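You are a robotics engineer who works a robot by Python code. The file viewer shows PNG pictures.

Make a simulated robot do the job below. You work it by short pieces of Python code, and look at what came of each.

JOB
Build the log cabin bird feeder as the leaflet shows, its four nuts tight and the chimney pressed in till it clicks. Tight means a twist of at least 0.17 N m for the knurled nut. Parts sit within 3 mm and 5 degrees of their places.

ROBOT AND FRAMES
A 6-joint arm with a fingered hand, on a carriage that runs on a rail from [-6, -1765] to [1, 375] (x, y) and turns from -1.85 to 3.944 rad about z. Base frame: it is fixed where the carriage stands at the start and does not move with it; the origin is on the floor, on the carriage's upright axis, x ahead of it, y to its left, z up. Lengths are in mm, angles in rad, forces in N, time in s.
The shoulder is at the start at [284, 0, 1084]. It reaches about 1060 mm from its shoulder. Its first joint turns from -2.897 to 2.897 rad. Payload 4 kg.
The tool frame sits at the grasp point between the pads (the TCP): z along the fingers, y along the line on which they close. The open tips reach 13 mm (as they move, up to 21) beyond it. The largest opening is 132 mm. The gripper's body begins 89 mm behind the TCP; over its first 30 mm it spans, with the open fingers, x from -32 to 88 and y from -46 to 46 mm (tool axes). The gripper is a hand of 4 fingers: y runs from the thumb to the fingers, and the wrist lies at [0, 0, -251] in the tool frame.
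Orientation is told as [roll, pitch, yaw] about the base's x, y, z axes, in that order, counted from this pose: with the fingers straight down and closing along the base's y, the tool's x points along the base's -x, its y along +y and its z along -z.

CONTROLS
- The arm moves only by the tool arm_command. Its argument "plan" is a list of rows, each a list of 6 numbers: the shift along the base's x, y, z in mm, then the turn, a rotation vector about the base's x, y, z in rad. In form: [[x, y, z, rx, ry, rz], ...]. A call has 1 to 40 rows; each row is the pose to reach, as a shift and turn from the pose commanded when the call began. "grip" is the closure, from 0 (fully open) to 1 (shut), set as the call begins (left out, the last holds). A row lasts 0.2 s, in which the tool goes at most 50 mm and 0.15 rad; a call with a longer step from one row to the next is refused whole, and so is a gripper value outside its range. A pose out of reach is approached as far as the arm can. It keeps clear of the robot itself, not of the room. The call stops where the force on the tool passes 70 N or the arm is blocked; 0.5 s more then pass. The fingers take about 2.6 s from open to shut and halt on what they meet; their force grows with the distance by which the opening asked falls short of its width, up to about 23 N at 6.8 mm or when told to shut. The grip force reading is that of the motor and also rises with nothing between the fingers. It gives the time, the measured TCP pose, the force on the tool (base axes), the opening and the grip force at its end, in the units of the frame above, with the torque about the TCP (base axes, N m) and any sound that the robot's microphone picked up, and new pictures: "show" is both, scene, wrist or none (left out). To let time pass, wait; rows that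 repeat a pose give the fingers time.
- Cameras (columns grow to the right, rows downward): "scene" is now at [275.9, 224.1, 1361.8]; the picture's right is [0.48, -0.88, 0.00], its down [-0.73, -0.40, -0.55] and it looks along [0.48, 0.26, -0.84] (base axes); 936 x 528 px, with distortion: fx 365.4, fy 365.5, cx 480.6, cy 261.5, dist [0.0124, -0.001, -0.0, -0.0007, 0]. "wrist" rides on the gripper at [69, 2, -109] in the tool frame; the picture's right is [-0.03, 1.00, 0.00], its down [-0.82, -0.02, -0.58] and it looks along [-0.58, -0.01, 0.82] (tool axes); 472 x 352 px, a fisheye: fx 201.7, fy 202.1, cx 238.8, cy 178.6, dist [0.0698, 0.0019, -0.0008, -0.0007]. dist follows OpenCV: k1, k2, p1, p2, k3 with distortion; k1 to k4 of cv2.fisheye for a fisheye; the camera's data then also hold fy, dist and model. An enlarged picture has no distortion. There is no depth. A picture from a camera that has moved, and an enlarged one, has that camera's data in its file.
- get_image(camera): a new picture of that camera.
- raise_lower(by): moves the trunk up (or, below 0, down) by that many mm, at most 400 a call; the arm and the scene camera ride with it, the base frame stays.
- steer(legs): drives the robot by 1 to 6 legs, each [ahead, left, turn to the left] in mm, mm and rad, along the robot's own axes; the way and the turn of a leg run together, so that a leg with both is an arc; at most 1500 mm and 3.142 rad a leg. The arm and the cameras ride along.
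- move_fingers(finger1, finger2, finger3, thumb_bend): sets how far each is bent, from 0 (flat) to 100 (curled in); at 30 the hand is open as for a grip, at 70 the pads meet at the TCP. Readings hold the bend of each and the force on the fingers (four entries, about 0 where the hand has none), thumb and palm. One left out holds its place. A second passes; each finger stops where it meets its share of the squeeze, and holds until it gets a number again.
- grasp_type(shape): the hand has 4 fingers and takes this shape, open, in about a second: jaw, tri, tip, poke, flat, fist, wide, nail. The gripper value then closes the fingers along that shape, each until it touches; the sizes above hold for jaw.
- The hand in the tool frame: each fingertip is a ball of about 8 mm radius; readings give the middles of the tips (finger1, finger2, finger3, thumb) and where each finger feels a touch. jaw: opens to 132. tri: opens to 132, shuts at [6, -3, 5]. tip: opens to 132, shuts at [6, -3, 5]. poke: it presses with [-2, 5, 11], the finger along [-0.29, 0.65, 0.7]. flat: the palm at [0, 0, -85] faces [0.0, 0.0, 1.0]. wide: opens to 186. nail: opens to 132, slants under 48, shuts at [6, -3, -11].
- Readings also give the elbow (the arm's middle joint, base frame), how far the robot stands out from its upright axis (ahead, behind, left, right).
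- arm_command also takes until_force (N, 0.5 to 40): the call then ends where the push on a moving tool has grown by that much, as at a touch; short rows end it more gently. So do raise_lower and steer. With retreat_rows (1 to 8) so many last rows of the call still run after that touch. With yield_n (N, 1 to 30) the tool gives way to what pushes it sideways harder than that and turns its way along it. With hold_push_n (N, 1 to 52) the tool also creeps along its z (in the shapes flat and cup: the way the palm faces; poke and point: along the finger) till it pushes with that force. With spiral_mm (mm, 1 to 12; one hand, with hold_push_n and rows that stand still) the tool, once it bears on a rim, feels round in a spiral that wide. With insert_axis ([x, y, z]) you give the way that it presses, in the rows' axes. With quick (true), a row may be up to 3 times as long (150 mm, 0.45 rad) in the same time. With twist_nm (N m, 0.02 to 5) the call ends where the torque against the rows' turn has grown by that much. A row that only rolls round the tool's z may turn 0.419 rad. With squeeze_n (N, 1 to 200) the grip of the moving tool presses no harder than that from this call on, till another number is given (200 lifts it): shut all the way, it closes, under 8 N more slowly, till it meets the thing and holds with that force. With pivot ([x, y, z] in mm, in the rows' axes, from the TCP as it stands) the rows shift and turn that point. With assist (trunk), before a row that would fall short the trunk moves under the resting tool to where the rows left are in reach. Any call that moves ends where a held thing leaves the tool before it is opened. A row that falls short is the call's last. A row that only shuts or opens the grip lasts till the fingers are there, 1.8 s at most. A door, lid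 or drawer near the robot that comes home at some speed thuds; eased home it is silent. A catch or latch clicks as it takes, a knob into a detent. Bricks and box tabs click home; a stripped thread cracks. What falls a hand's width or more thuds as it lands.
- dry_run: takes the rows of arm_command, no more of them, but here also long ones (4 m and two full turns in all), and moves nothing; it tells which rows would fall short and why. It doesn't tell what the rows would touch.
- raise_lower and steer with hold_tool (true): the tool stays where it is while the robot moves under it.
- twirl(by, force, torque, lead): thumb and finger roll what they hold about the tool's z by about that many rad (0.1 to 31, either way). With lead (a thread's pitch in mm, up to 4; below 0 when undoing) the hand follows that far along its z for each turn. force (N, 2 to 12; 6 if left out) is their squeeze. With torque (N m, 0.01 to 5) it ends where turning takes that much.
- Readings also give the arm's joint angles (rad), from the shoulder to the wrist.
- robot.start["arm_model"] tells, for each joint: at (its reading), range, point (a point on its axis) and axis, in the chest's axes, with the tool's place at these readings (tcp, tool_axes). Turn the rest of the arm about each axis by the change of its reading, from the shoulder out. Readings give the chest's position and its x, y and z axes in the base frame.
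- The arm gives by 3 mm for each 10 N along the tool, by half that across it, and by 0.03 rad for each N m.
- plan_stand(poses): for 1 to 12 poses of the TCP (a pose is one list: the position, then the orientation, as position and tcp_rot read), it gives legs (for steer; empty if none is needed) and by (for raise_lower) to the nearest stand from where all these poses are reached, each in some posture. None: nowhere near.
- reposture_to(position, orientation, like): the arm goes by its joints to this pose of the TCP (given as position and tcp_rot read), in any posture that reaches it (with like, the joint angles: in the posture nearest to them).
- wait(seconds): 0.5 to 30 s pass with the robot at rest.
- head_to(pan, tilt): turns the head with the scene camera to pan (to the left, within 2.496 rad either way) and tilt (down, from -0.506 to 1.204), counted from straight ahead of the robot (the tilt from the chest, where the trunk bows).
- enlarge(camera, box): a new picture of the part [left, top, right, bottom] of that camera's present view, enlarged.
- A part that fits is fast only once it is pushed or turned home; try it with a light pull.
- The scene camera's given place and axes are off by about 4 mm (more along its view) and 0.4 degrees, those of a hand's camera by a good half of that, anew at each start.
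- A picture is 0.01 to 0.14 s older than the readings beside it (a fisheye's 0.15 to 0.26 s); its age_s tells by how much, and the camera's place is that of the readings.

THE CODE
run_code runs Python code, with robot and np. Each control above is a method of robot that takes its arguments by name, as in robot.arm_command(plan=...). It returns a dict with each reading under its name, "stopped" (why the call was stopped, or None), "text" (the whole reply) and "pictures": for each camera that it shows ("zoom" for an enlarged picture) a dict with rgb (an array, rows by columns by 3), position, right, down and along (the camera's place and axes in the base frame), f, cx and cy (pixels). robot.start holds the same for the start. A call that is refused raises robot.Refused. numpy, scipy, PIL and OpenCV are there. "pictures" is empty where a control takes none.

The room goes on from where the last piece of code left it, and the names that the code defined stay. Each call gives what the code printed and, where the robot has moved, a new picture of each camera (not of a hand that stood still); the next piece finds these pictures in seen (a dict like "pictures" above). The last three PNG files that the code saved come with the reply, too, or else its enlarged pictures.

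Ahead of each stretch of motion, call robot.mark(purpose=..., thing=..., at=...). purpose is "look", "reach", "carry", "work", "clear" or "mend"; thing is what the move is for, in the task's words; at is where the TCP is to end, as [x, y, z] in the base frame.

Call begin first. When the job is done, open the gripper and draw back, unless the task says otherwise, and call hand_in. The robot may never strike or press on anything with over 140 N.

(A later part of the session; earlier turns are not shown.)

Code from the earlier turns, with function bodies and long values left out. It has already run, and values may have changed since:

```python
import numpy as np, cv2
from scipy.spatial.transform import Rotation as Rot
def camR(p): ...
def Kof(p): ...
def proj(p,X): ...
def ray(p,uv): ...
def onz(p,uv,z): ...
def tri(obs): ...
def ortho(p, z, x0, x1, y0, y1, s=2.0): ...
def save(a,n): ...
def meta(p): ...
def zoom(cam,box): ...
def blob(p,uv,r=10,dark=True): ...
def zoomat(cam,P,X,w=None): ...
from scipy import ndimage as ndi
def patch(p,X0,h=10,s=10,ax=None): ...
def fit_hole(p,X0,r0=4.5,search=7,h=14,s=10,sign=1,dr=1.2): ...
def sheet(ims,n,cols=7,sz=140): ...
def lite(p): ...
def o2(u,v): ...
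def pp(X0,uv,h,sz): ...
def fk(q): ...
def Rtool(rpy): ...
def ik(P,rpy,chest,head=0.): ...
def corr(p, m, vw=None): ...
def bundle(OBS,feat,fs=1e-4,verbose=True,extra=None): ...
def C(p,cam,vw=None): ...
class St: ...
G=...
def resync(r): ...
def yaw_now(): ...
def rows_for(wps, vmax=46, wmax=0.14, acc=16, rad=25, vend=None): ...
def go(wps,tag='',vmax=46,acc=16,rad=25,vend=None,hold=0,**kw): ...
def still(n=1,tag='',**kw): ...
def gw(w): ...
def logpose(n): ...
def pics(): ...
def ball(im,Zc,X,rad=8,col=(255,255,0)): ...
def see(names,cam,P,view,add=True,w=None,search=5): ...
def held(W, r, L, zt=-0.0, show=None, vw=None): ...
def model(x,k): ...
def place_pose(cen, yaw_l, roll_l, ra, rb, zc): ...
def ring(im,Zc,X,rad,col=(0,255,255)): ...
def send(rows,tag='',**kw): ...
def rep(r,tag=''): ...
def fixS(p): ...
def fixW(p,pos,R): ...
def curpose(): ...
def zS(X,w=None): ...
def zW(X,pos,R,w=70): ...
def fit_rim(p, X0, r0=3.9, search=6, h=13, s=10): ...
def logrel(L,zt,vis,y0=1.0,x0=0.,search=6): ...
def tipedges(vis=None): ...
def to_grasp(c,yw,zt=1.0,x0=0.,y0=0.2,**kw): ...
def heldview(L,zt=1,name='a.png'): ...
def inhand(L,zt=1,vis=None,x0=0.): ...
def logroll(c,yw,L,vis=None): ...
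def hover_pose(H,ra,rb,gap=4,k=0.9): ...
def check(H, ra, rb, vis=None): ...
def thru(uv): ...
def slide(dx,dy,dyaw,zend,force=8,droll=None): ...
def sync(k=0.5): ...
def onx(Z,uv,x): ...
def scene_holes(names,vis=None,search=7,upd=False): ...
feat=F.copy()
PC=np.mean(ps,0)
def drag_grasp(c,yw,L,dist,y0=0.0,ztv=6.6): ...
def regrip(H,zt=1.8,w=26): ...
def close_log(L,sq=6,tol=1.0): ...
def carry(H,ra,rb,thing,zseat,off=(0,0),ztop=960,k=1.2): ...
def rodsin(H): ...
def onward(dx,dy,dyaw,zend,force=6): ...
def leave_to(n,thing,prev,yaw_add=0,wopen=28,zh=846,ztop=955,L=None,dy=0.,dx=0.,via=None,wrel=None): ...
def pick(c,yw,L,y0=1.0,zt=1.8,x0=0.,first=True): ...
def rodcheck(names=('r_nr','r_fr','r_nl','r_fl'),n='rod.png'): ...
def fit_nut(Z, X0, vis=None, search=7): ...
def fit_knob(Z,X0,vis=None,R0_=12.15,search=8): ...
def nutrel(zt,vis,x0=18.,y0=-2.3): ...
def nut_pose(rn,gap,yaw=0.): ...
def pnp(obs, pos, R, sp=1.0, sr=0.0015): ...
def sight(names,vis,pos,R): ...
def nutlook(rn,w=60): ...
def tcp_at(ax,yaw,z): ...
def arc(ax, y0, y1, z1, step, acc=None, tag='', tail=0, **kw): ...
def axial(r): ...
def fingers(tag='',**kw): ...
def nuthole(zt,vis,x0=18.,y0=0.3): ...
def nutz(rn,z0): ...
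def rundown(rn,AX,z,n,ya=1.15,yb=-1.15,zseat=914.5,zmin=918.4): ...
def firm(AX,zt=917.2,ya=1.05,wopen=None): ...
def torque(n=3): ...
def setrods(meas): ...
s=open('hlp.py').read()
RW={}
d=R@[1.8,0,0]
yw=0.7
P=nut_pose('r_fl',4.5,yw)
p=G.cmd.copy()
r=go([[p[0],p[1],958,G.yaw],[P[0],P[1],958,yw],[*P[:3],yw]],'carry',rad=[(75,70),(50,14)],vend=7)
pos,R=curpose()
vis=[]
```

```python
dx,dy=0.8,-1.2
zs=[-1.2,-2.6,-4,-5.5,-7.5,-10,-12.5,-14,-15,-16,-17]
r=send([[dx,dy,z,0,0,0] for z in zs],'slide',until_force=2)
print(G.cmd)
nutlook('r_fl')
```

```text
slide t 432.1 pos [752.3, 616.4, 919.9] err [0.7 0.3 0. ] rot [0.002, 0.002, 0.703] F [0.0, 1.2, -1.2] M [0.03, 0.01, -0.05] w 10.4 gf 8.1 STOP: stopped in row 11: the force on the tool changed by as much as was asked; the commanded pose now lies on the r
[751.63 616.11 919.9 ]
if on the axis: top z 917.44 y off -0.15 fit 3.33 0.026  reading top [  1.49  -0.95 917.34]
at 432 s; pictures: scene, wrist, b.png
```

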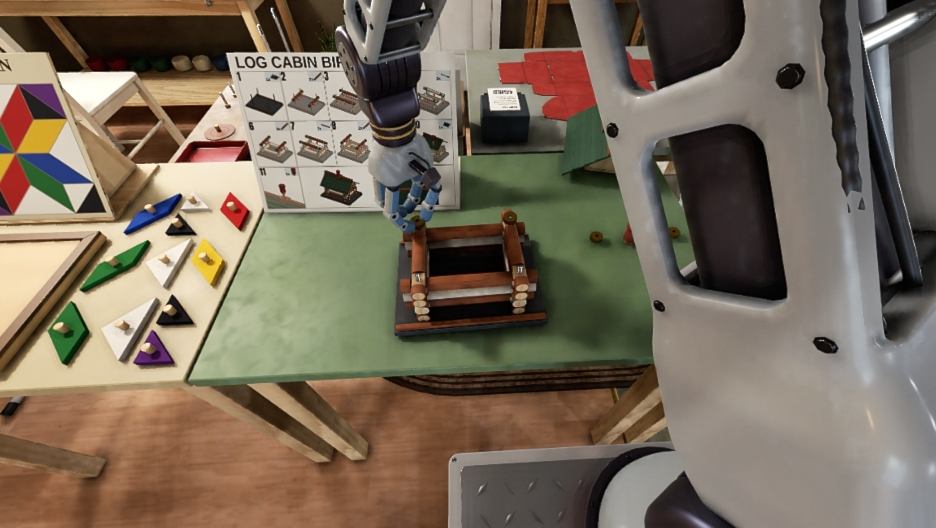

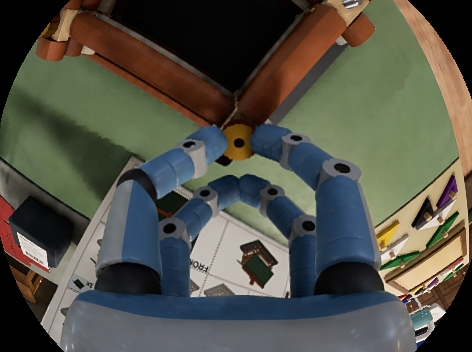

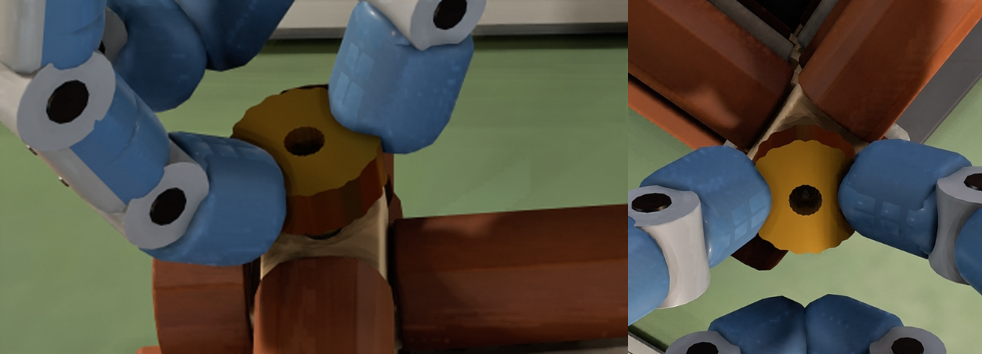

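```python
print(G.last['text'])
c,ok=nuthole(2.5,[])
pos,R=curpose(); Z=zS(np.r_[feat['r_fl'][:2],915],40); save(Z['rgb'],'a.png')
```

```text
time: 432.1
position: [752.3, 616.4, 919.9]
tcp_rot: [0.002, 0.002, 0.703]
wrist_force: [0.0, 1.2, -1.2]
moment: [0.03, 0.01, -0.05]
grip_width: 10.4
grip_force: 8.1
shape: tip
bend: [66.0, 72.0, 72.0, 65.0]
finger forces: [6.7, 0.0, 0.0, 0.0, 5.2, 0.1]
fingertips: [[18.0, 14.6, 3.2], [-17.6, 3.9, 4.3], [-18.7, -3.4, 3.6], [17.8, -12.8, 4.5]]
touch: [[17.8, 12.4, 3.7], -, -, [17.5, -11.2, 3.8]]
joint angles: [-0.543, 0.567, 0.0, 1.829, 0.003, 0.747, -1.735]
elbow: [509.4, 469.4, 1418.0]
joints allow a turn about the tool's z of: [4.712, -1.222]
trunk travel left (down, up): [-400.0, 228.0]
robot x, y, heading: [2.0, 333.6, -0.002]
stands out: [815.0, 300.0, 342.0, 2330.0]
chest position: [284.6, 335.4, 1085.2]
chest axes: [[1.0, -0.0016, 0.0], [0.0016, 1.0, -0.0001], [0.0, 0.0001, 1.0]]
head pan, tilt: [-0.051, 0.901]
stopped in row 11: the force on the tool changed by as much as was asked; the commanded pose now lies on the row's line, as far along as the tool got
nut hole in tool [17.74  0.91  2.5 ] 3.33 0.026
at 432 s; pictures: a.png
```

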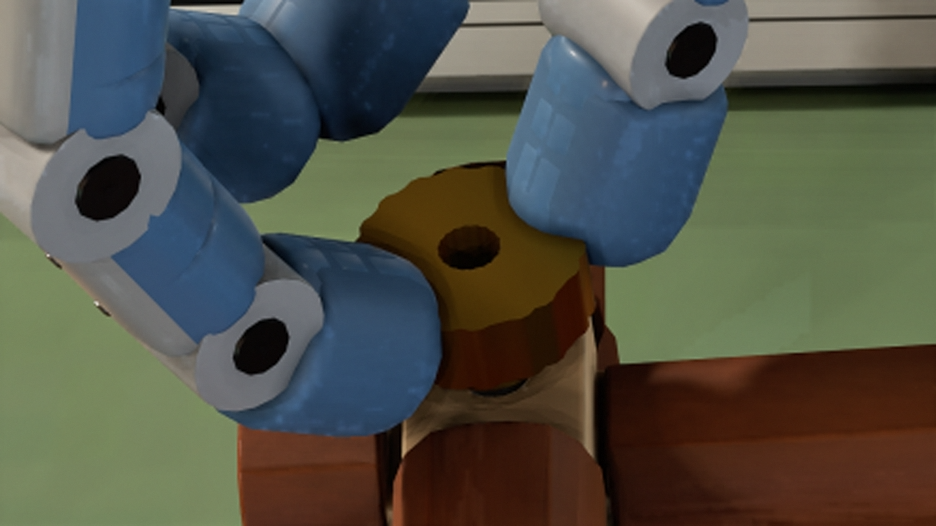

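```python
AX=np.array([737.3,605.5]); rn='r_fl'
robot.mark(purpose='work',thing='knurled nut',at=[float(G.cmd[0]),float(G.cmd[1]),915.2])
r=arc(AX,G.yaw,-3.8,G.cmd[2]-0.9,0.21,acc=0.07,tag='turn',quick=True,twist_nm=0.2)
print(r['finger forces'],r.get('touch'),r['joint angles'],round(axial(r),3)); zn=nutz(rn,916.6)
Z=zS(np.r_[feat[rn][:2],915],70); save(Z['rgb'],'a.png')
```

```text
turn t 437.3 pos [723.4, 615.1, 919.6] err [ 0.3 -1.8  0.6] rot [-0.008, 0.003, 2.482] F [-0.8, 1.0, -0.3] M [0.03, -0.01, 0.03] w 10.0 gf 8.1 
[6.0, 0.1, 0.0, 0.0, 6.4, 0.0] [[18.4, 11.4, 3.9], None, None, [17.7, -12.4, 5.1]] [-0.572, 0.524, 0.0, 1.915, 0.0, 0.698, 2.801] 0.025
   nut top 918.45 off 0.83 bad fit
at 437 s; pictures: scene, wrist, a.png
```

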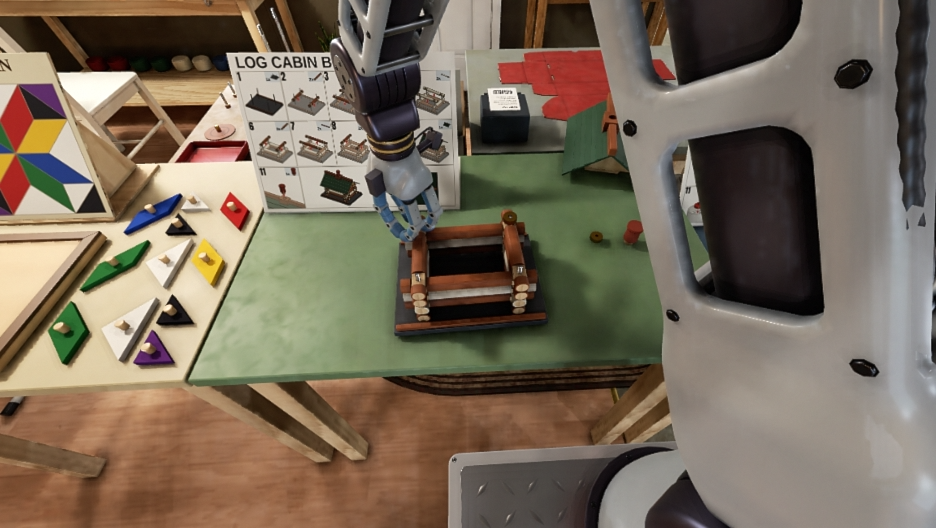

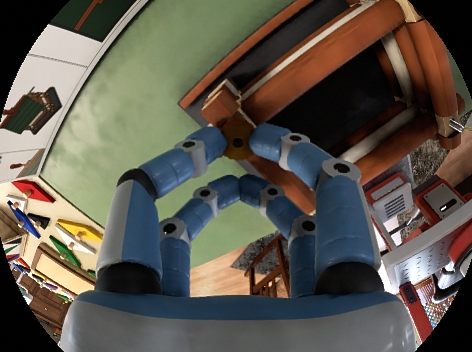

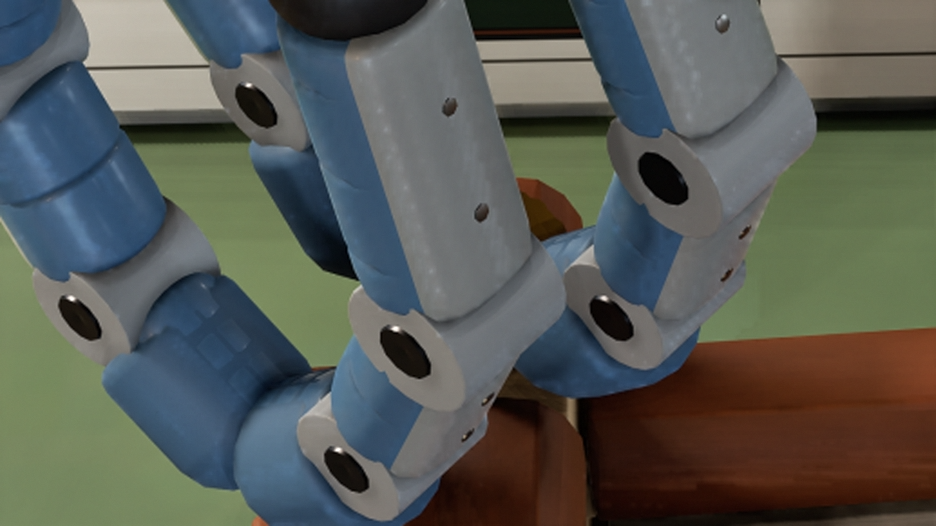

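```python
pos,R=curpose(); X=pos+R@[18,0.5,2.6]; Z=zW(X,pos,R,40); Xc,r_,e=fit_nut(Z,X,None,search=4); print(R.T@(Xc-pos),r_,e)
im=patch(Z,Xc,6,40,ax=(R@[1,0,0.],R@[0,1.,0])); im=np.clip(im.astype(float)*2,0,255).astype(np.uint8); save(im,'a.png')
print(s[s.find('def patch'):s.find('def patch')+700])
```

```text
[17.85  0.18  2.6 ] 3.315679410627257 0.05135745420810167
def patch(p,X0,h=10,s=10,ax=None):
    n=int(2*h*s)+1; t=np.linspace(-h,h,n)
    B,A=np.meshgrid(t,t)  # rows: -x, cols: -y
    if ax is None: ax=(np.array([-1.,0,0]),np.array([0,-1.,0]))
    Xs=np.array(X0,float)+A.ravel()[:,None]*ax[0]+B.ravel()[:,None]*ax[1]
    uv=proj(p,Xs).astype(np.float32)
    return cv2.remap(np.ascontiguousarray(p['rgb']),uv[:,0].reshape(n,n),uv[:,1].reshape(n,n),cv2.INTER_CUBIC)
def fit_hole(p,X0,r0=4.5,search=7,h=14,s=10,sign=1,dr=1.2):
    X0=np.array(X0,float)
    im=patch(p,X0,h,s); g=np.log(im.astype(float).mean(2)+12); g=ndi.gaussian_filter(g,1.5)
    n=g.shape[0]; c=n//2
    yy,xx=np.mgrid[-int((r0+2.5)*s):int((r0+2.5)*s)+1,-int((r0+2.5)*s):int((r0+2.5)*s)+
at 437 s; pictures: a.png
```

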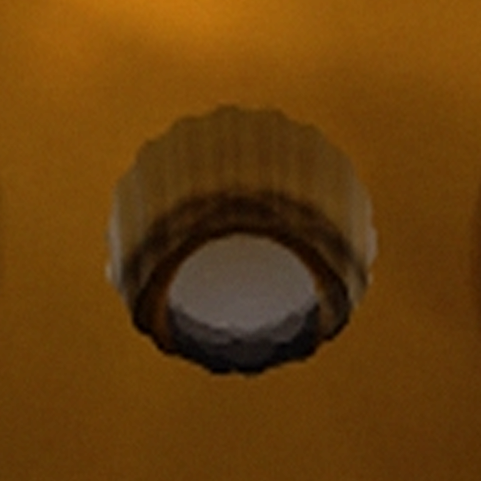

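```python
code='''
def nutdepth(zt,vis=None):
    # how far the rod's flat tip lies under the nut's top, from its parallax in the hole
    pos,R=curpose(); X=pos+R@[18,0.5,zt]; Z=zW(X,pos,R,40); Xc,r_,e=fit_nut(Z,X,None,search=4); c=R.T@(Xc-pos)
    im=patch(Z,Xc,6,40,ax=(R@[1,0,0.],R@[0,1.,0])); f=ndi.gaussian_filter(im.astype(float),(2,2,0))+4
    g=np.log(f[...,2]); gy,gx=np.gradient(g); best=[]
    for d in np.arange(-1.5,5.5,.04):
        k=(zt-PC[2])/(zt-PC[2]+d); off=(PC[0]-c[0])*(1-k)
        for oy in (-.15,0,.15):
            a=np.linspace(np.pi*.55,np.pi*1.45,30); yy=240+40*(off+2*k*np.cos(a)); xx=240+40*(oy+2*k*np.sin(a))
            v=-(ndi.map_coordinates(gy,[yy,xx],order=1)*np.cos(a)+ndi.map_coordinates(gx,[yy,xx],order=1)*np.sin(a))
            best.append((np.mean(np.sign(v)*np.sqrt(np.abs(v))),d,off,oy))
    q,d,off,oy=max(best)
    if vis is not None:
        v=np.clip(im.astype(float)*1.6,0,255).astype(np.uint8); cv2.circle(v,(int(240+40*oy),int(240+40*off)),78,(0,255,255),1); vis.append(v)
    print('   nut in tool',c[:2],'fit',round(r_,2),round(e,3),'top',round(912.85+d,2),'q',round(q,3)); return 912.85+d,c
def longstroke(AX,top,ya,yb,vis,park=False):
    fingers('open',finger1=59,thumb_bend=59,**(dict(finger2=100,finger3=100) if park else {}))
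    z=max(top+4.1,919.8)
    arc(AX,G.yaw,ya,z,0.42,acc=0.21,tag='back',quick=True)
    fingers('pinch',finger1=72,thumb_bend=72)
    r=arc(AX,ya,yb,z-(ya-yb)/(2*np.pi),0.3,acc=0.1,tag='turn',quick=True,twist_nm=0.2)
    zp=top-(ya-G.yaw)/(2*np.pi); print('   expected',round(zp,2),r['finger forces'],r.get('touch'))
    return nutdepth(G.cmd[2]-zp,vis)[0]
'''
exec(code); open('hlp.py','a').write(code)
vis=[]; top,_=nutdepth(2.6,vis)
top=longstroke(AX,top,1.75,-3.8,vis,park=True)
sheet(vis,'sh.png',len(vis),300)
```

```text
nut in tool [17.85  0.18] fit 3.31 0.057 top 916.67 q 0.466
open t 438.9 bend [59.0, 72.0, 72.0, 59.0] ff [0.1, 0.0, 0.1, 0.0, 0.0, 0.1] touch None F [0.1, 0.8, -0.2] 
back t 442.4 pos [735.3, 624.2, 921.8] err [0.9 0.7 1. ] rot [0.001, 0.003, 1.75] F [-0.7, 0.8, 0.9] M [0.0, 0.03, -0.03] w 36.4 gf 0.1 
pinch t 443.6 bend [62.0, 72.0, 72.0, 67.0] ff [1.8, 0.1, 0.0, 0.0, 4.4, 0.0] touch [[18.2, 13.3, 6.6], None, None, [19.6, -9.9, 7.6]] F [1.8, 1.2, 1.4] 
turn t 448.1 pos [723.5, 617.7, 921.0] err [0.4 0.8 1.1] rot [-0.006, 0.001, 2.484] F [0.9, 1.8, 0.6] M [0.03, -0.01, 0.02] w 20.7 gf 3.3 
   expected 915.79 [2.4, 0.0, 0.1, 0.0, 4.3, 0.0] [[17.8, 12.7, 6.6], None, None, [18.3, -10.4, 8.2]]
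   nut in tool [19.56  1.46] fit 2.71 0.114 top 914.15 q 0.539
at 448 s; pictures: scene, wrist, sh.png
```

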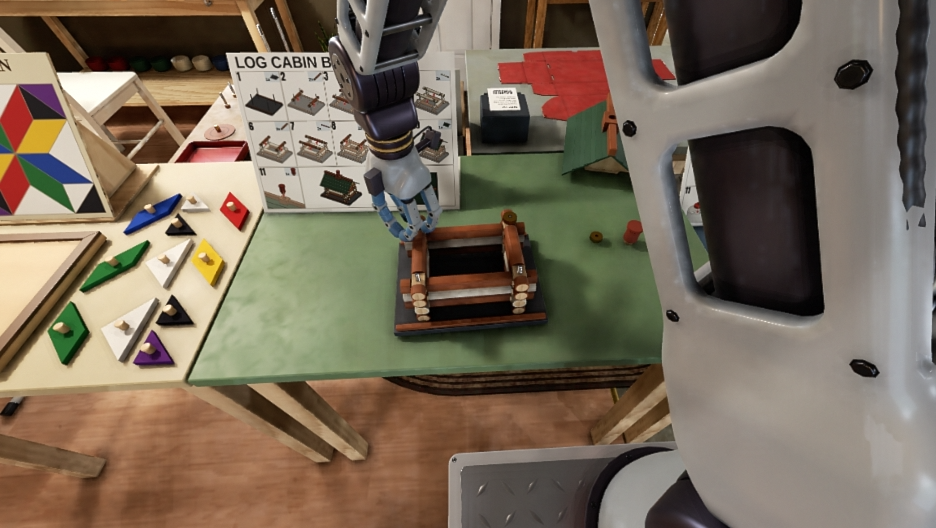

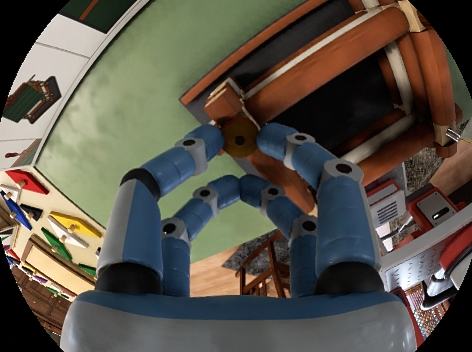

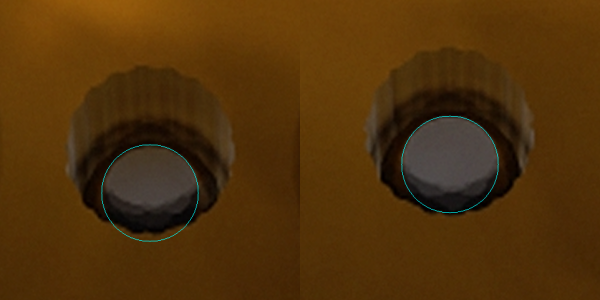

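```python
code='''
def fit_ring(Z,X0,R,r0=3.32,search=3.0):
    im=patch(Z,X0,8,20,ax=(R@[1,0,0.],R@[0,1.,0])); f=ndi.gaussian_filter(im.astype(float),(1.5,1.5,0))+6
    g=np.log(f[...,0]); gy,gx=np.gradient(g); a=np.linspace(0,2*np.pi,72,endpoint=False); o=np.arange(-search,search+.01,.05)*20
    OY,OX=np.meshgrid(o,o,indexing='ij'); sc=0
    for t in a:
        yy=160+OY+r0*20*np.cos(t); xx=160+OX+r0*20*np.sin(t)
        d=ndi.map_coordinates(gy,[yy,xx],order=1)*np.cos(t)+ndi.map_coordinates(gx,[yy,xx],order=1)*np.sin(t); sc=sc+np.sqrt(np.clip(d,0,.03))
    i,j=np.unravel_index(np.argmax(sc),sc.shape); return X0+R@[o[i]/20,o[j]/20,0],sc.max()/72
def nutdepth(zt,vis=None):
    pos,R=curpose(); X=pos+R@[18,0.5,zt]; Z=zW(X,pos,R,40); Xc,e=fit_ring(Z,X,R); c=R.T@(Xc-pos)
    im=patch(Z,Xc,6,40,ax=(R@[1,0,0.],R@[0,1.,0])); f=ndi.gaussian_filter(im.astype(float),(2,2,0))+4
    g=np.log(f[...,2]); gy,gx=np.gradient(g); best=[]
    for d in np.arange(-1.5,5.5,.04):
        k=(zt-PC[2])/(zt-PC[2]+d); off=(PC[0]-c[0])*(1-k)
        for oy in (-.15,0,.15):
            a=np.linspace(np.pi*.55,np.pi*1.45,30); yy=240+40*(off+2*k*np.cos(a)); xx=240+40*(oy+2*k*np.sin(a))
            v=-(ndi.map_coordinates(gy,[yy,xx],order=1)*np.cos(a)+ndi.map_coordinates(gx,[yy,xx],order=1)*np.sin(a))
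            best.append((np.mean(np.sign(v)*np.sqrt(np.abs(v))),d,off,oy))
    q,d,off,oy=max(best)
    if vis is not None:
        v=np.clip(im.astype(float)*1.6,0,255).astype(np.uint8); cv2.circle(v,(int(240+40*oy),int(240+40*off)),78,(0,255,255),1); cv2.circle(v,(240,240),133,(0,255,255),1); vis.append(v)
    print('   nut in tool',c[:2],'fit',round(e,3),'top',round(912.85+d,2),'q',round(q,3)); return 912.85+d,c
'''
exec(code); open('hlp.py','a').write(code)
vis=[]; top,_=nutdepth(4.2,vis)
if abs(top-915.8)<0.3:
    t2=longstroke(AX,915.8,1.75,-3.8,vis)
    if abs(t2-914.92)<0.3 and not G.last['stopped']: t3=longstroke(AX,914.92,1.75,-3.8,vis)
sheet(vis,'sh.png',len(vis),300)
```

```text
nut in tool [18.8  1.4] fit 0.151 top 915.71 q 0.496
open t 449.1 bend [59.0, 72.0, 72.0, 59.0] ff [0.0, 0.0, 0.0, 0.0, 0.0, 0.0] touch None F [0.4, -0.2, 0.0] 
back t 452.5 pos [734.9, 623.4, 919.6] err [ 0.5 -0.1 -0.3] rot [0.002, 0.002, 1.753] F [0.3, -0.2, 0.2] M [-0.01, -0.02, -0.02] w 37.7 gf 0.0 
pinch t 453.8 bend [63.0, 72.0, 72.0, 67.0] ff [1.3, 0.1, 0.0, 0.0, 4.0, 0.1] touch [[18.2, 13.5, 6.0], None, None, [17.3, -9.7, 6.9]] F [3.5, 0.4, 1.8] 
turn t 458.5 pos [724.8, 617.9, 920.6] err [1.7 1.  1.6] rot [-0.004, -0.006, 2.478] F [1.6, 2.7, -0.2] M [0.02, 0.0, 0.06] w 20.6 gf 3.6 
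   expected 914.92 [2.5, 0.0, 0.0, 0.0, 5.1, 0.1] [[16.6, 13.3, 6.5], None, None, [17.6, -10.2, 7.8]]
   nut in tool [18.5  1.7] fit 0.156 top 914.91 q 0.512
open t 459.6 bend [59.0, 72.0, 72.0, 59.0] ff [0.1, 0.0, 0.1, 0.0, 0.1, 0.1] touch None F [0.3, 0.2, -0.7] 
back t 463.1 pos [735.2, 625.5, 920.7] err [0.8 2.  0.9] rot [-0.003, 0.003, 1.754] F [-0.8, -0.4, 0.1] M [0.01, -0.01, 0.01] w 36.9 gf 0.0 
pinch t 464.2 bend [63.0, 72.0, 72.0, 66.0] ff [1.4, 0.1, 0.0, 0.0, 3.7, 0.0] touch [[17.3, 12.3, 7.4], None, None, [19.2, -11.1, 7.0]] F [2.8, 0.9, 0.2] 
turn t 468.8 pos [723.5, 619.0, 919.3] err [0.4 2.1 0.4] rot [0.0, 0.0, 2.48] F [1.5, 2.8, -0.4] M [0.02, 0.01, 0.02] w 21.2 gf 2.9 
   expected 914.04 [1.5, 0.1, 0.0, 0.1, 4.1, 0.1] [[17.0, 13.5, 7.3], None, None, [19.7, -10.5, 6.6]]
   nut in tool [18.9   1.55] fit 0.152 top 913.99 q 0.533
at 469 s; pictures: scene, wrist, sh.png
```

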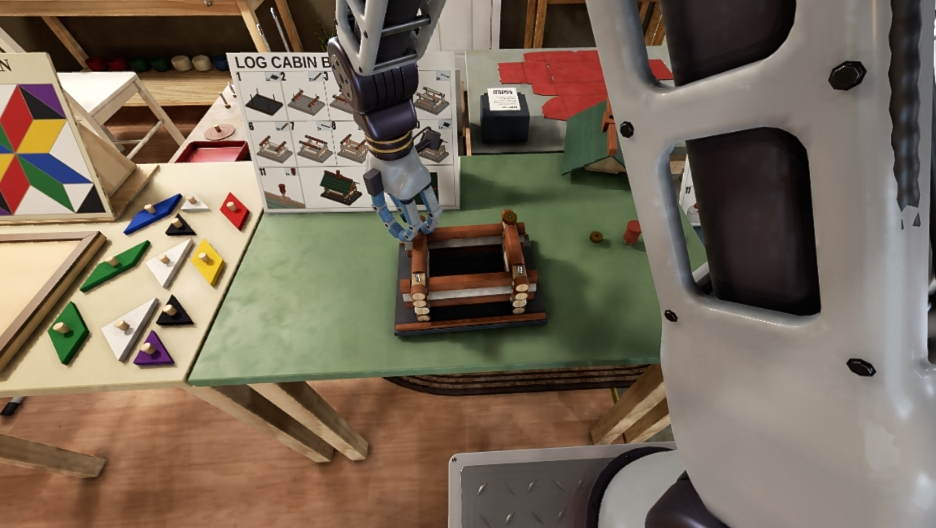

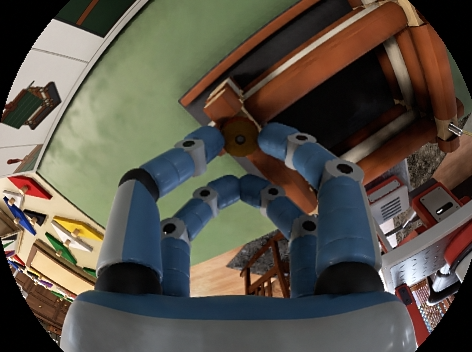

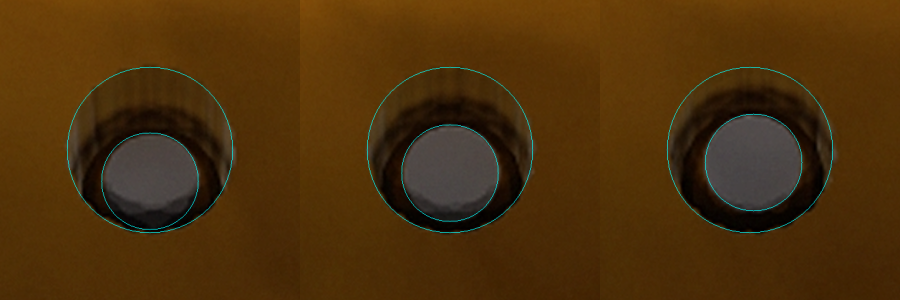

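```python
vis=[]
fingers('open',finger1=59,thumb_bend=59)
arc(AX,G.yaw,1.75,919.4,0.42,acc=0.21,tag='back',quick=True)
fingers('pinch',finger1=72,thumb_bend=72)
r=arc(AX,1.75,-3.8,918.5,0.3,acc=0.1,tag='turn',quick=True,twist_nm=0.15)
print(r['finger forces'],r.get('touch'),round(axial(r),3)); top,c=nutdepth(G.cmd[2]-913.1,vis)
sheet(vis,'sh.png',len(vis),300)
```

```text
open t 469.9 bend [59.0, 72.0, 72.0, 59.0] ff [0.1, 0.0, 0.1, 0.0, 0.1, 0.1] touch None F [-0.6, 0.2, -0.1] 
back t 473.6 pos [734.5, 623.4, 920.9] err [ 0.1 -0.1  1.5] rot [-0.001, 0.0, 1.75] F [0.4, -1.1, 0.0] M [0.01, 0.01, 0.02] w 37.7 gf 0.0 
pinch t 474.8 bend [63.0, 72.0, 72.0, 67.0] ff [2.3, 0.0, 0.1, 0.0, 5.2, 0.1] touch [[18.0, 13.7, 7.6], None, None, [18.6, -10.5, 7.2]] F [2.1, 1.0, 0.5] 
turn t 479.3 pos [723.9, 618.8, 920.6] err [0.8 1.9 2.1] rot [-0.004, -0.001, 2.482] F [-0.7, 3.3, 2.4] M [0.03, 0.0, 0.1] w 20.5 gf 5.1 
[3.2, 0.0, 0.0, 0.1, 7.3, 0.0] [[18.9, 14.6, 7.5], None, None, [20.6, -9.5, 8.1]] 0.061
   nut in tool [20.2  2.1] fit 0.143 top 912.95 q 0.549
at 479 s; pictures: scene, wrist, sh.png
```

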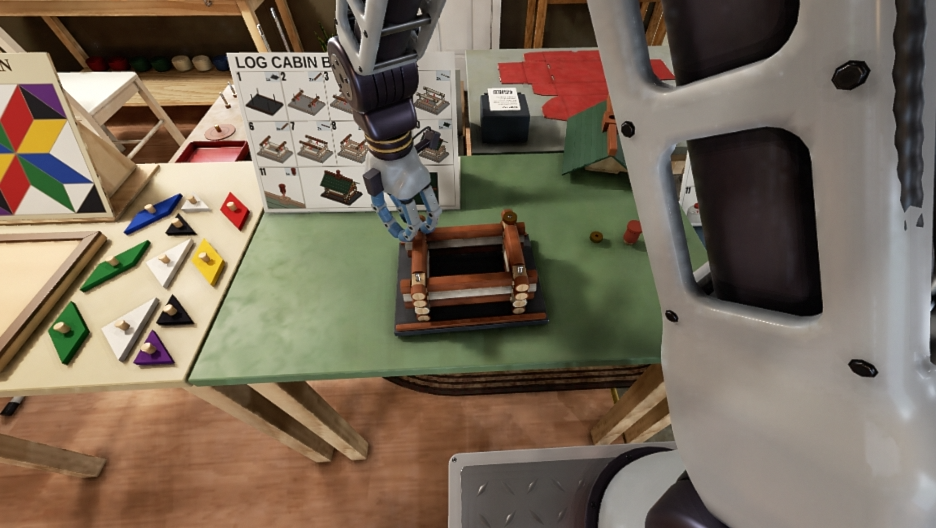

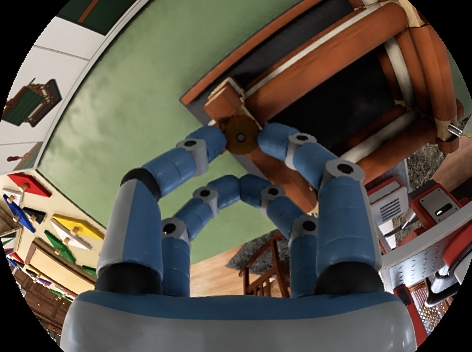

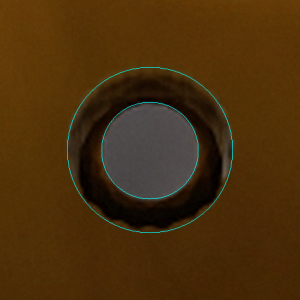

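```python
code='''
def swing(ax,y1,zf,step=0.42,acc=0.21,tag='back',**kw):
    y0=G.yaw; L=abs(y1-y0)
    for n in range(1,41):
        k=np.arange(n); v=np.minimum(np.minimum(acc*(k+1),acc*(n-k)),step)
        if v.sum()>=L-1e-9: break
    t=np.cumsum(v)/v.sum(); c0=G.cmd.copy(); e0=c0-tcp_at(ax,y0,c0[2])
    rows=[[float(round(v,5)) for v in [*(tcp_at(ax,y0+(y1-y0)*s,zf(y0+(y1-y0)*s))+e0*max(0,1-3*s)-c0),0,0,(y1-y0)*s]] for s in t]
    r=robot.arm_command(plan=rows,quick=True,**kw); assert not r['stopped'],r['stopped']
    G.cmd=c0+rows[-1][:3]; G.R=Rot.from_euler('z',y1); G.yaw=y1; rep(r,tag); return r
'''
exec(code); open('hlp.py','a').write(code)
still(1,'open',grip=gw(35))
AX=np.array([737.0,605.6])
swing(AX,0.75,lambda y:np.interp(y,[-0.9,0.4],[919.3,915.0]))
vis=[]; top,c=nutdepth(915.2-913.0,vis); nutz(rn,913.0)
sheet(vis,'sh.png',len(vis),300)
```

```text
open t 481.0 pos [723.8, 617.8, 919.6] err [0.7 0.9 1.1] rot [-0.003, -0.002, 2.485] F [-0.31, 1.45, 0.81] M [-0.03, -0.03, 0.0] w 35.0 gf 0.1 
back t 483.9 pos [750.3, 618.9, 917.4] err [-0.2  1.1  2.4] rot [-0.005, 0.002, 0.752] F [-0.2, -0.7, 0.0] M [-0.01, 0.0, 0.03] w 34.3 gf 0.1 
   nut in tool [18.3 -0.9] fit 0.173 top 913.47 q 0.634
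   nut top 913.36 off 0.01 ok
at 484 s; pictures: scene, wrist, sh.png
```

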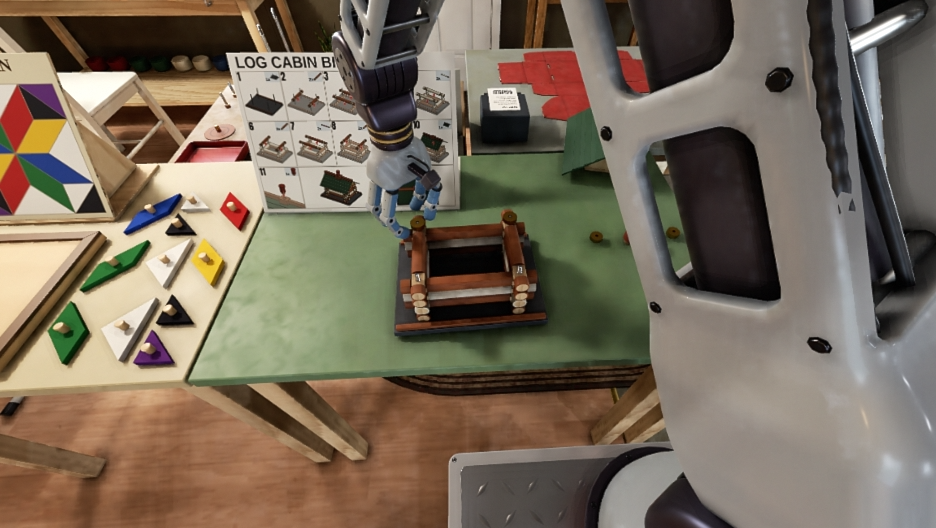

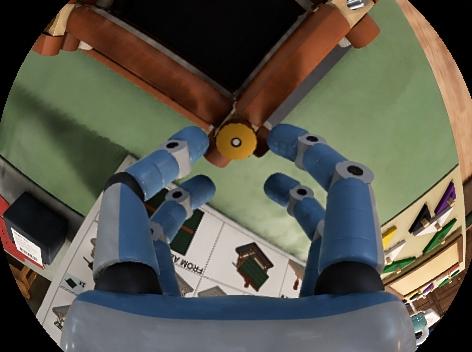

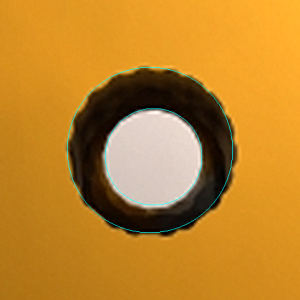

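```python
code='''
def truepose(rn,top,others):
    pos,R=curpose(); obs=sight(others,[],pos,R); X=np.r_[feat[rn][:2],top]; Z=zW(X,pos,R,40); Xc,e=fit_ring(Z,X,R)
    obs.append((X,R.T@ray(Z,proj(Z,Xc)[0]))); p,Rn=pnp(obs,pos,R,sp=1.5); c=Rn.T@(X-p); print('true tcp',p.round(1),'minus cmd',(p-G.cmd).round(1),'nut top in tool',c.round(2)); return p,Rn,c
'''
exec(code); open('hlp.py','a').write(code)
p,Rn,c=truepose('r_fl',913.36,['r_fr'])
```

```text
r_fr [ 5.19 -3.26] 3.34 0.044 True
pnp shift [-0.41  0.26 -2.22] [  1.54   0.06 -19.74] res 1.4
true tcp [749.9 619.2 915.2] minus cmd [-0.6  1.4  0.2] nut top in tool [18.4  -0.87  1.85]
at 484 s; pictures: 1039_zoom.png, 1040_zoom.png
```

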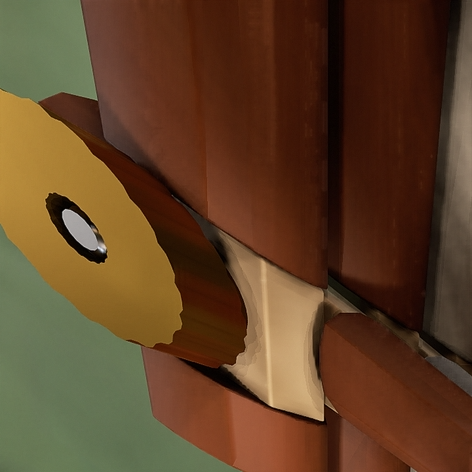

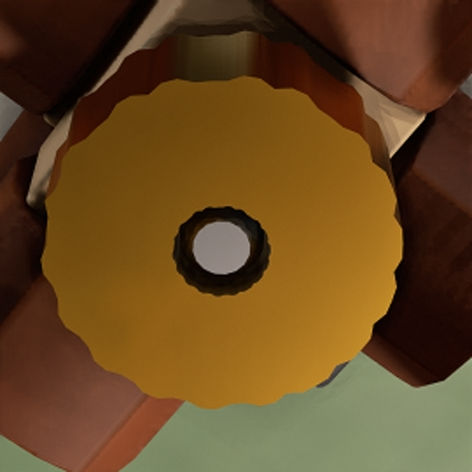

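```python
rodcheck()
r=robot.get_image(camera='wrist'); p_=r['pictures']['wrist']; print({k:v for k,v in p_.items() if k!='rgb'})
p,Rn,c=truepose('r_fl',913.36,['r_fr'])
```

```text
{'position': array([ 698.8,  574.6, 1026. ]), 'right': array([-0.66,  0.75, -0.  ]), 'down': array([0.61, 0.54, 0.58]), 'along': array([ 0.43,  0.38, -0.82]), 'f': 201.7, 'cx': 238.8, 'cy': 178.6, 'fy': 202.1, 'dist': array([ 0.07,  0.  , -0.  , -0.  ]), 'model': 'fisheye', 'age_s': 0.2}
r_fr [ 2.08 -4.54] 3.37 0.606 False
pnp shift [-1.23 -0.01 -0.42] [ 0.01 -0.   -0.01] res 0.1
true tcp [749.1 618.9 917. ] minus cmd [-1.4  1.1  2. ] nut top in tool [17.63 -0.86  3.66]
at 484 s; pictures: rod.png
```

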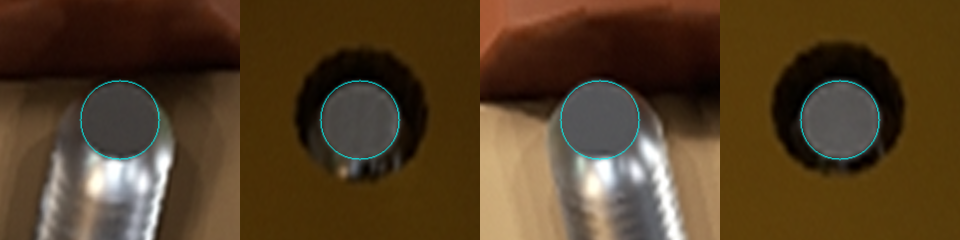

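```python
pos,R=curpose(); d=R@[0,-1.0,0]
r=send([[d[0],d[1],-0.2,0,0,0]],'grip',grip=1.0,squeeze_n=23)
if min(r['finger forces'][0],r['finger forces'][4])<14: r=still(3,'grip')
print(r['finger forces'],r.get('touch'),'axial',round(axial(r),3))
AX=np.array([737.1,605.6])
r=arc(AX,G.yaw,-0.7,G.cmd[2]-0.15,0.1,acc=0.05,tag='turn',twist_nm=0.17)
print('axial',round(axial(r),3),r['finger forces'],r.get('touch')); nutz(rn,913.15)
c,ok=nuthole(2.0,[])
```

```text
grip t 484.6 pos [751.9, 617.9, 914.9] err [0.7 0.8 0.1] rot [-0.003, 0.002, 0.749] F [0.6, -0.9, 0.7] M [0.0, 0.01, 0.0] w 17.7 gf 0.0 
grip t 485.7 pos [751.4, 617.7, 913.9] err [ 0.2  0.6 -0.9] rot [-0.003, 0.002, 0.747] F [0.02, 0.1, 0.24] M [-0.01, -0.02, -0.1] w 14.1 gf 22.8 
[13.5, 0.0, 0.0, 0.0, 13.3, 0.1] [[20.6, 12.1, 3.2], None, None, [17.4, -11.9, 4.9]] axial -0.099
turn t 487.8 pos [755.5, 610.1, 914.1] err [ 0.8 -0.  -0.7] rot [0.0, 0.002, 0.267] F [-0.9, -0.4, 0.0] M [0.01, -0.03, 0.11] w 14.4 gf 22.7 STOP: stopped in row 7: the torque grew by the amount asked; the commanded pose is now the measured one
axial 0.107 [20.1, 0.0, 0.0, 0.0, 20.5, 0.0] [[19.4, 11.2, 4.2], None, None, [18.3, -12.2, 4.1]]
   nut top 913.33 off 0.06 ok
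nut hole in tool [18.11  0.15  2.  ] 3.33 0.048
at 488 s; pictures: scene, wrist, 1051_zoom.png, 1052_zoom.png
```

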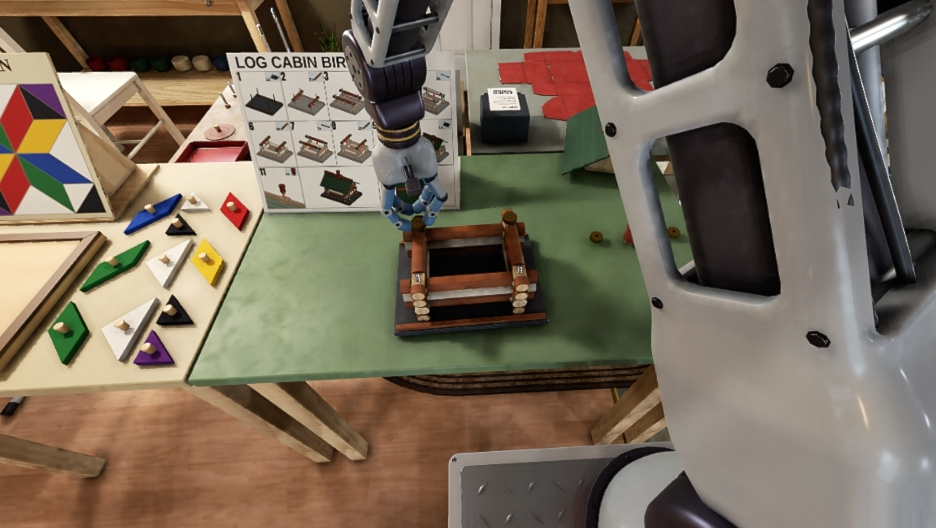

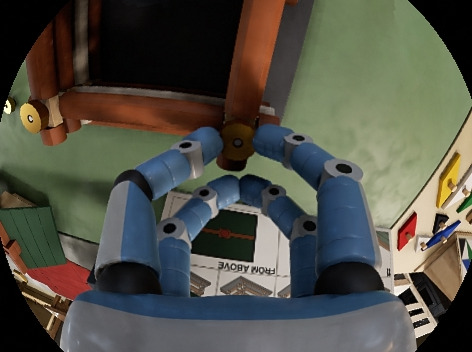

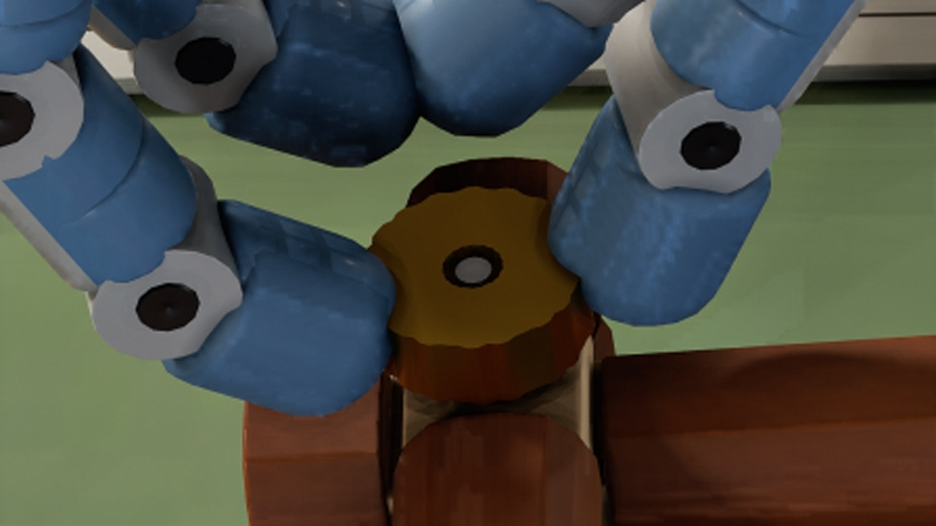

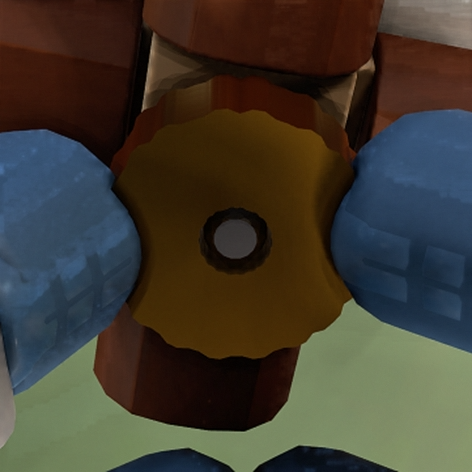

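```python
r=arc(AX,G.yaw,-0.35,G.cmd[2]-0.1,0.08,acc=0.04,tag='turn',twist_nm=0.1)
print('axial',round(axial(r),3),r['finger forces'],r.get('touch')); t=torque(2); nutz(rn,913.25)
c,ok=nuthole(2.0,[]); save(np.zeros((4,4,3),np.uint8),'z.png')
```

```text
turn t 489.4 pos [756.1, 606.7, 913.8] err [ 0.8  0.6 -0.9] rot [0.0, 0.0, 0.042] F [0.3, -0.8, 0.0] M [-0.03, 0.01, 0.14] w 14.4 gf 23.3 STOP: stopped in row 4: the torque grew by the amount asked; the commanded pose is now the measured one
axial 0.125 [20.3, 0.1, 0.0, 0.1, 21.2, 0.0] [[17.9, 11.1, 4.1], None, None, [18.4, -11.8, 4.3]]
   held torque [0.09 0.11] F [0.24, -0.36, 0.35] [20.8, 0.1, 0.1, 0.1, 21.0, 0.1] [0.001, 0.0, 0.043]
   nut top 913.3 off 0.02 ok
nut hole in tool [18.21  0.13  2.  ] 3.35 0.027
at 490 s; pictures: scene, wrist
```

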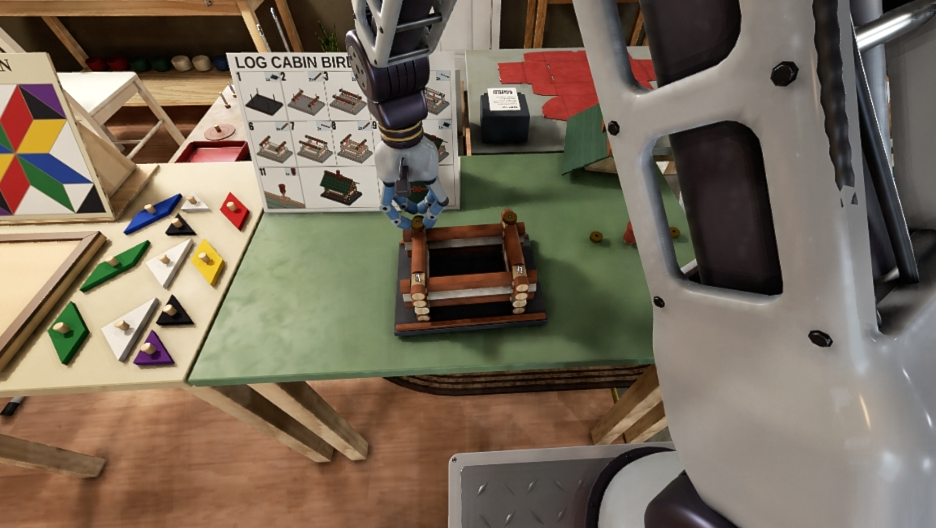

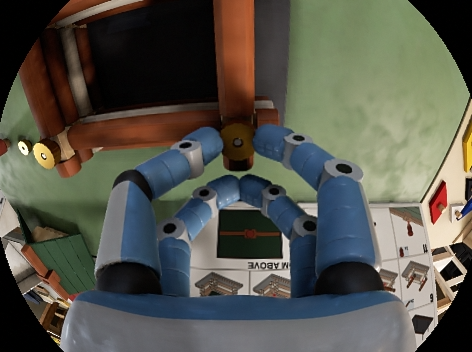

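```python
r=arc(AX,G.yaw,-0.5,G.cmd[2]-0.08,0.09,acc=0.045,tag='turn',twist_nm=0.18,tail=2)
print('axial',round(axial(r),3),r['finger forces'],r.get('touch')); t=torque(2); nutz(rn,913.25)
c,ok=nuthole(2.0,[]); save(np.zeros((4,4,3),np.uint8),'z.png')
```

```text
turn t 494.1 pos [755.4, 597.1, 914.5] err [ 2.5  0.5 -0.1] rot [-0.003, -0.002, -0.495] F [-0.1, -0.85, -0.14] M [-0.01, -0.03, 0.23] w 14.5 gf 23.1 
axial 0.216 [21.8, 0.0, 0.0, 0.1, 22.7, 0.1] [[18.6, 10.9, 4.1], None, None, [19.0, -12.0, 4.3]]
   held torque [0.25 0.21] F [0.55, -0.79, 0.13] [21.9, 0.0, 0.0, 0.0, 22.7, 0.0] [-0.003, -0.002, -0.495]
   nut top 913.24 off 0.06 ok
nut hole in tool [13.52  0.88  2.01] 3.16 0.349
at 495 s; pictures: scene, wrist
```

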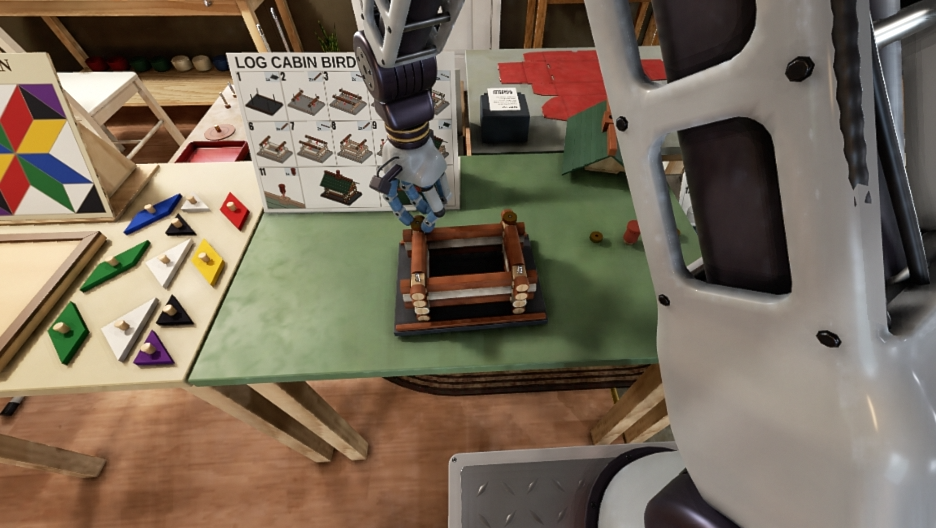

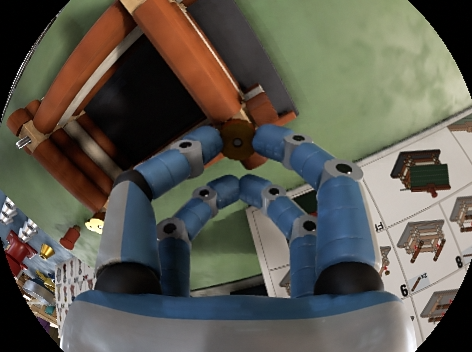

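```python
feat['top_fl']=np.r_[feat['r_fl'][:2],913.24]
robot.mark(purpose='clear',thing='knurled nut',at=[float(G.cmd[0]),float(G.cmd[1]),950])
still(1,'open',grip=gw(36))
yw=1.15; P=tcp_at(feat['n2'],yw,846)
robot.mark(purpose='reach',thing='knurled nut',at=[float(P[0]),float(P[1]),818.5])
p=G.cmd.copy()
r=go([[p[0],p[1],955,G.yaw],[P[0],P[1]+10,950,yw],[*P,yw]],'hover',rad=[(16,60),(60,55)],vend=9); G.yaw=yw
sync(0.5)
vis=[]; c,Z,Xc=nutrel(G.last['position'][2]-816,vis,y0=0.3); print(Xc); sheet(vis,'sh.png',1,320)
```

```text
open t 496.9 pos [755.2, 597.2, 914.5] err [ 2.3  0.6 -0.1] rot [-0.005, -0.002, -0.503] F [0.08, -0.1, 0.12] M [0.01, 0.0, 0.0] w 36.6 gf 0.1 
hover t 500.8 pos [788.5, 277.7, 847.3] err [2.8 0.6 1.3] rot [0.002, 0.002, 1.144] F [0.6, 0.1, 0.1] M [-0.02, -0.01, 0.02] w 36.3 gf 0.1 
nut in tool [21.01  2.34 31.31] q 21.16
[777.59 259.51 816.04]
at 501 s; pictures: scene, wrist, sh.png
```

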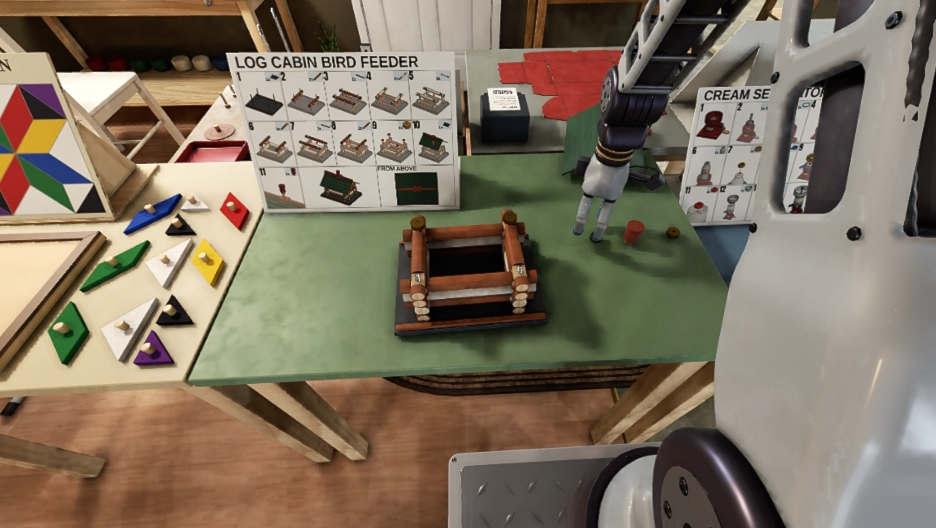

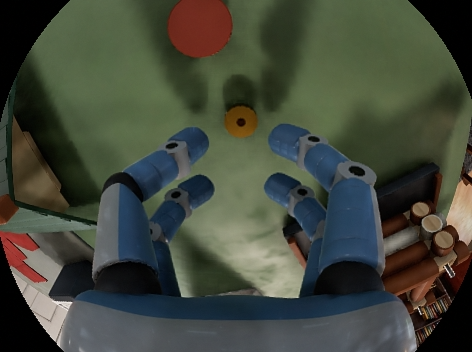

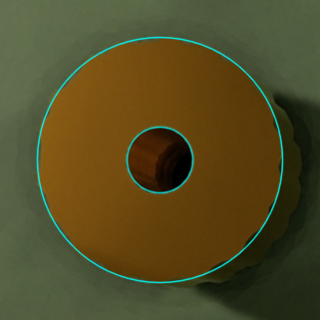

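```python
pos,R=curpose()
RW['ch1']=zW(np.array([768,196,851.]),pos,R,70); RW['roofA']=zW(np.array([945,205,860.]),pos,R,220)
d=R@[c[0]-18.0,c[1]-0.4,0]; P=G.cmd+[d[0],d[1],0]; P[2]=818.7
r=go([[P[0],P[1],G.cmd[2]-9,G.yaw],[*P,G.yaw]],'down',vmax=14,acc=9,vend=5,rad=4)
vis=[]; c,Z,Xc=nutrel(2.6,vis,y0=0.3); print(Xc)
if abs(c[0]-18)<1.3 and abs(c[1]-.4)<1.8:
    r=still(1,'grip',grip=1.0,squeeze_n=8)
    if min(r['finger forces'][0],r['finger forces'][4])<4: r=still(2,'grip')
    print(r['finger forces'],r.get('touch')); c,ok=nuthole(2.6,vis)
sheet(vis,'sh.png',2,320)
```

```text
down t 501.9 pos [784.7, 276.0, 818.8] err [0.6 0.6 0.1] rot [0.002, 0.002, 1.144] F [0.1, -0.1, -0.3] M [-0.04, 0.04, 0.01] w 36.3 gf 0.1 
nut in tool [17.51  0.19  2.6 ] q 19.66
[777.27 260.14 816.24]
grip t 503.2 pos [784.7, 276.0, 819.1] err [0.6 0.6 0.4] rot [0.0, 0.002, 1.144] F [0.25, -0.06, -0.18] M [0.0, -0.02, 0.01] w 15.6 gf 0.0 
grip t 503.8 pos [784.7, 276.0, 819.0] err [0.6 0.6 0.3] rot [0.0, 0.002, 1.144] F [-0.14, 0.21, -0.05] M [0.01, 0.02, 0.0] w 12.3 gf 7.5 
[6.2, 0.0, 0.1, 0.0, 6.2, 0.1] [[18.3, 12.7, 5.2], None, None, [19.2, -11.5, 4.8]]
nut hole in tool [16.57  1.26  2.6 ] 3.32 0.029
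at 504 s; pictures: scene, wrist, sh.png
```

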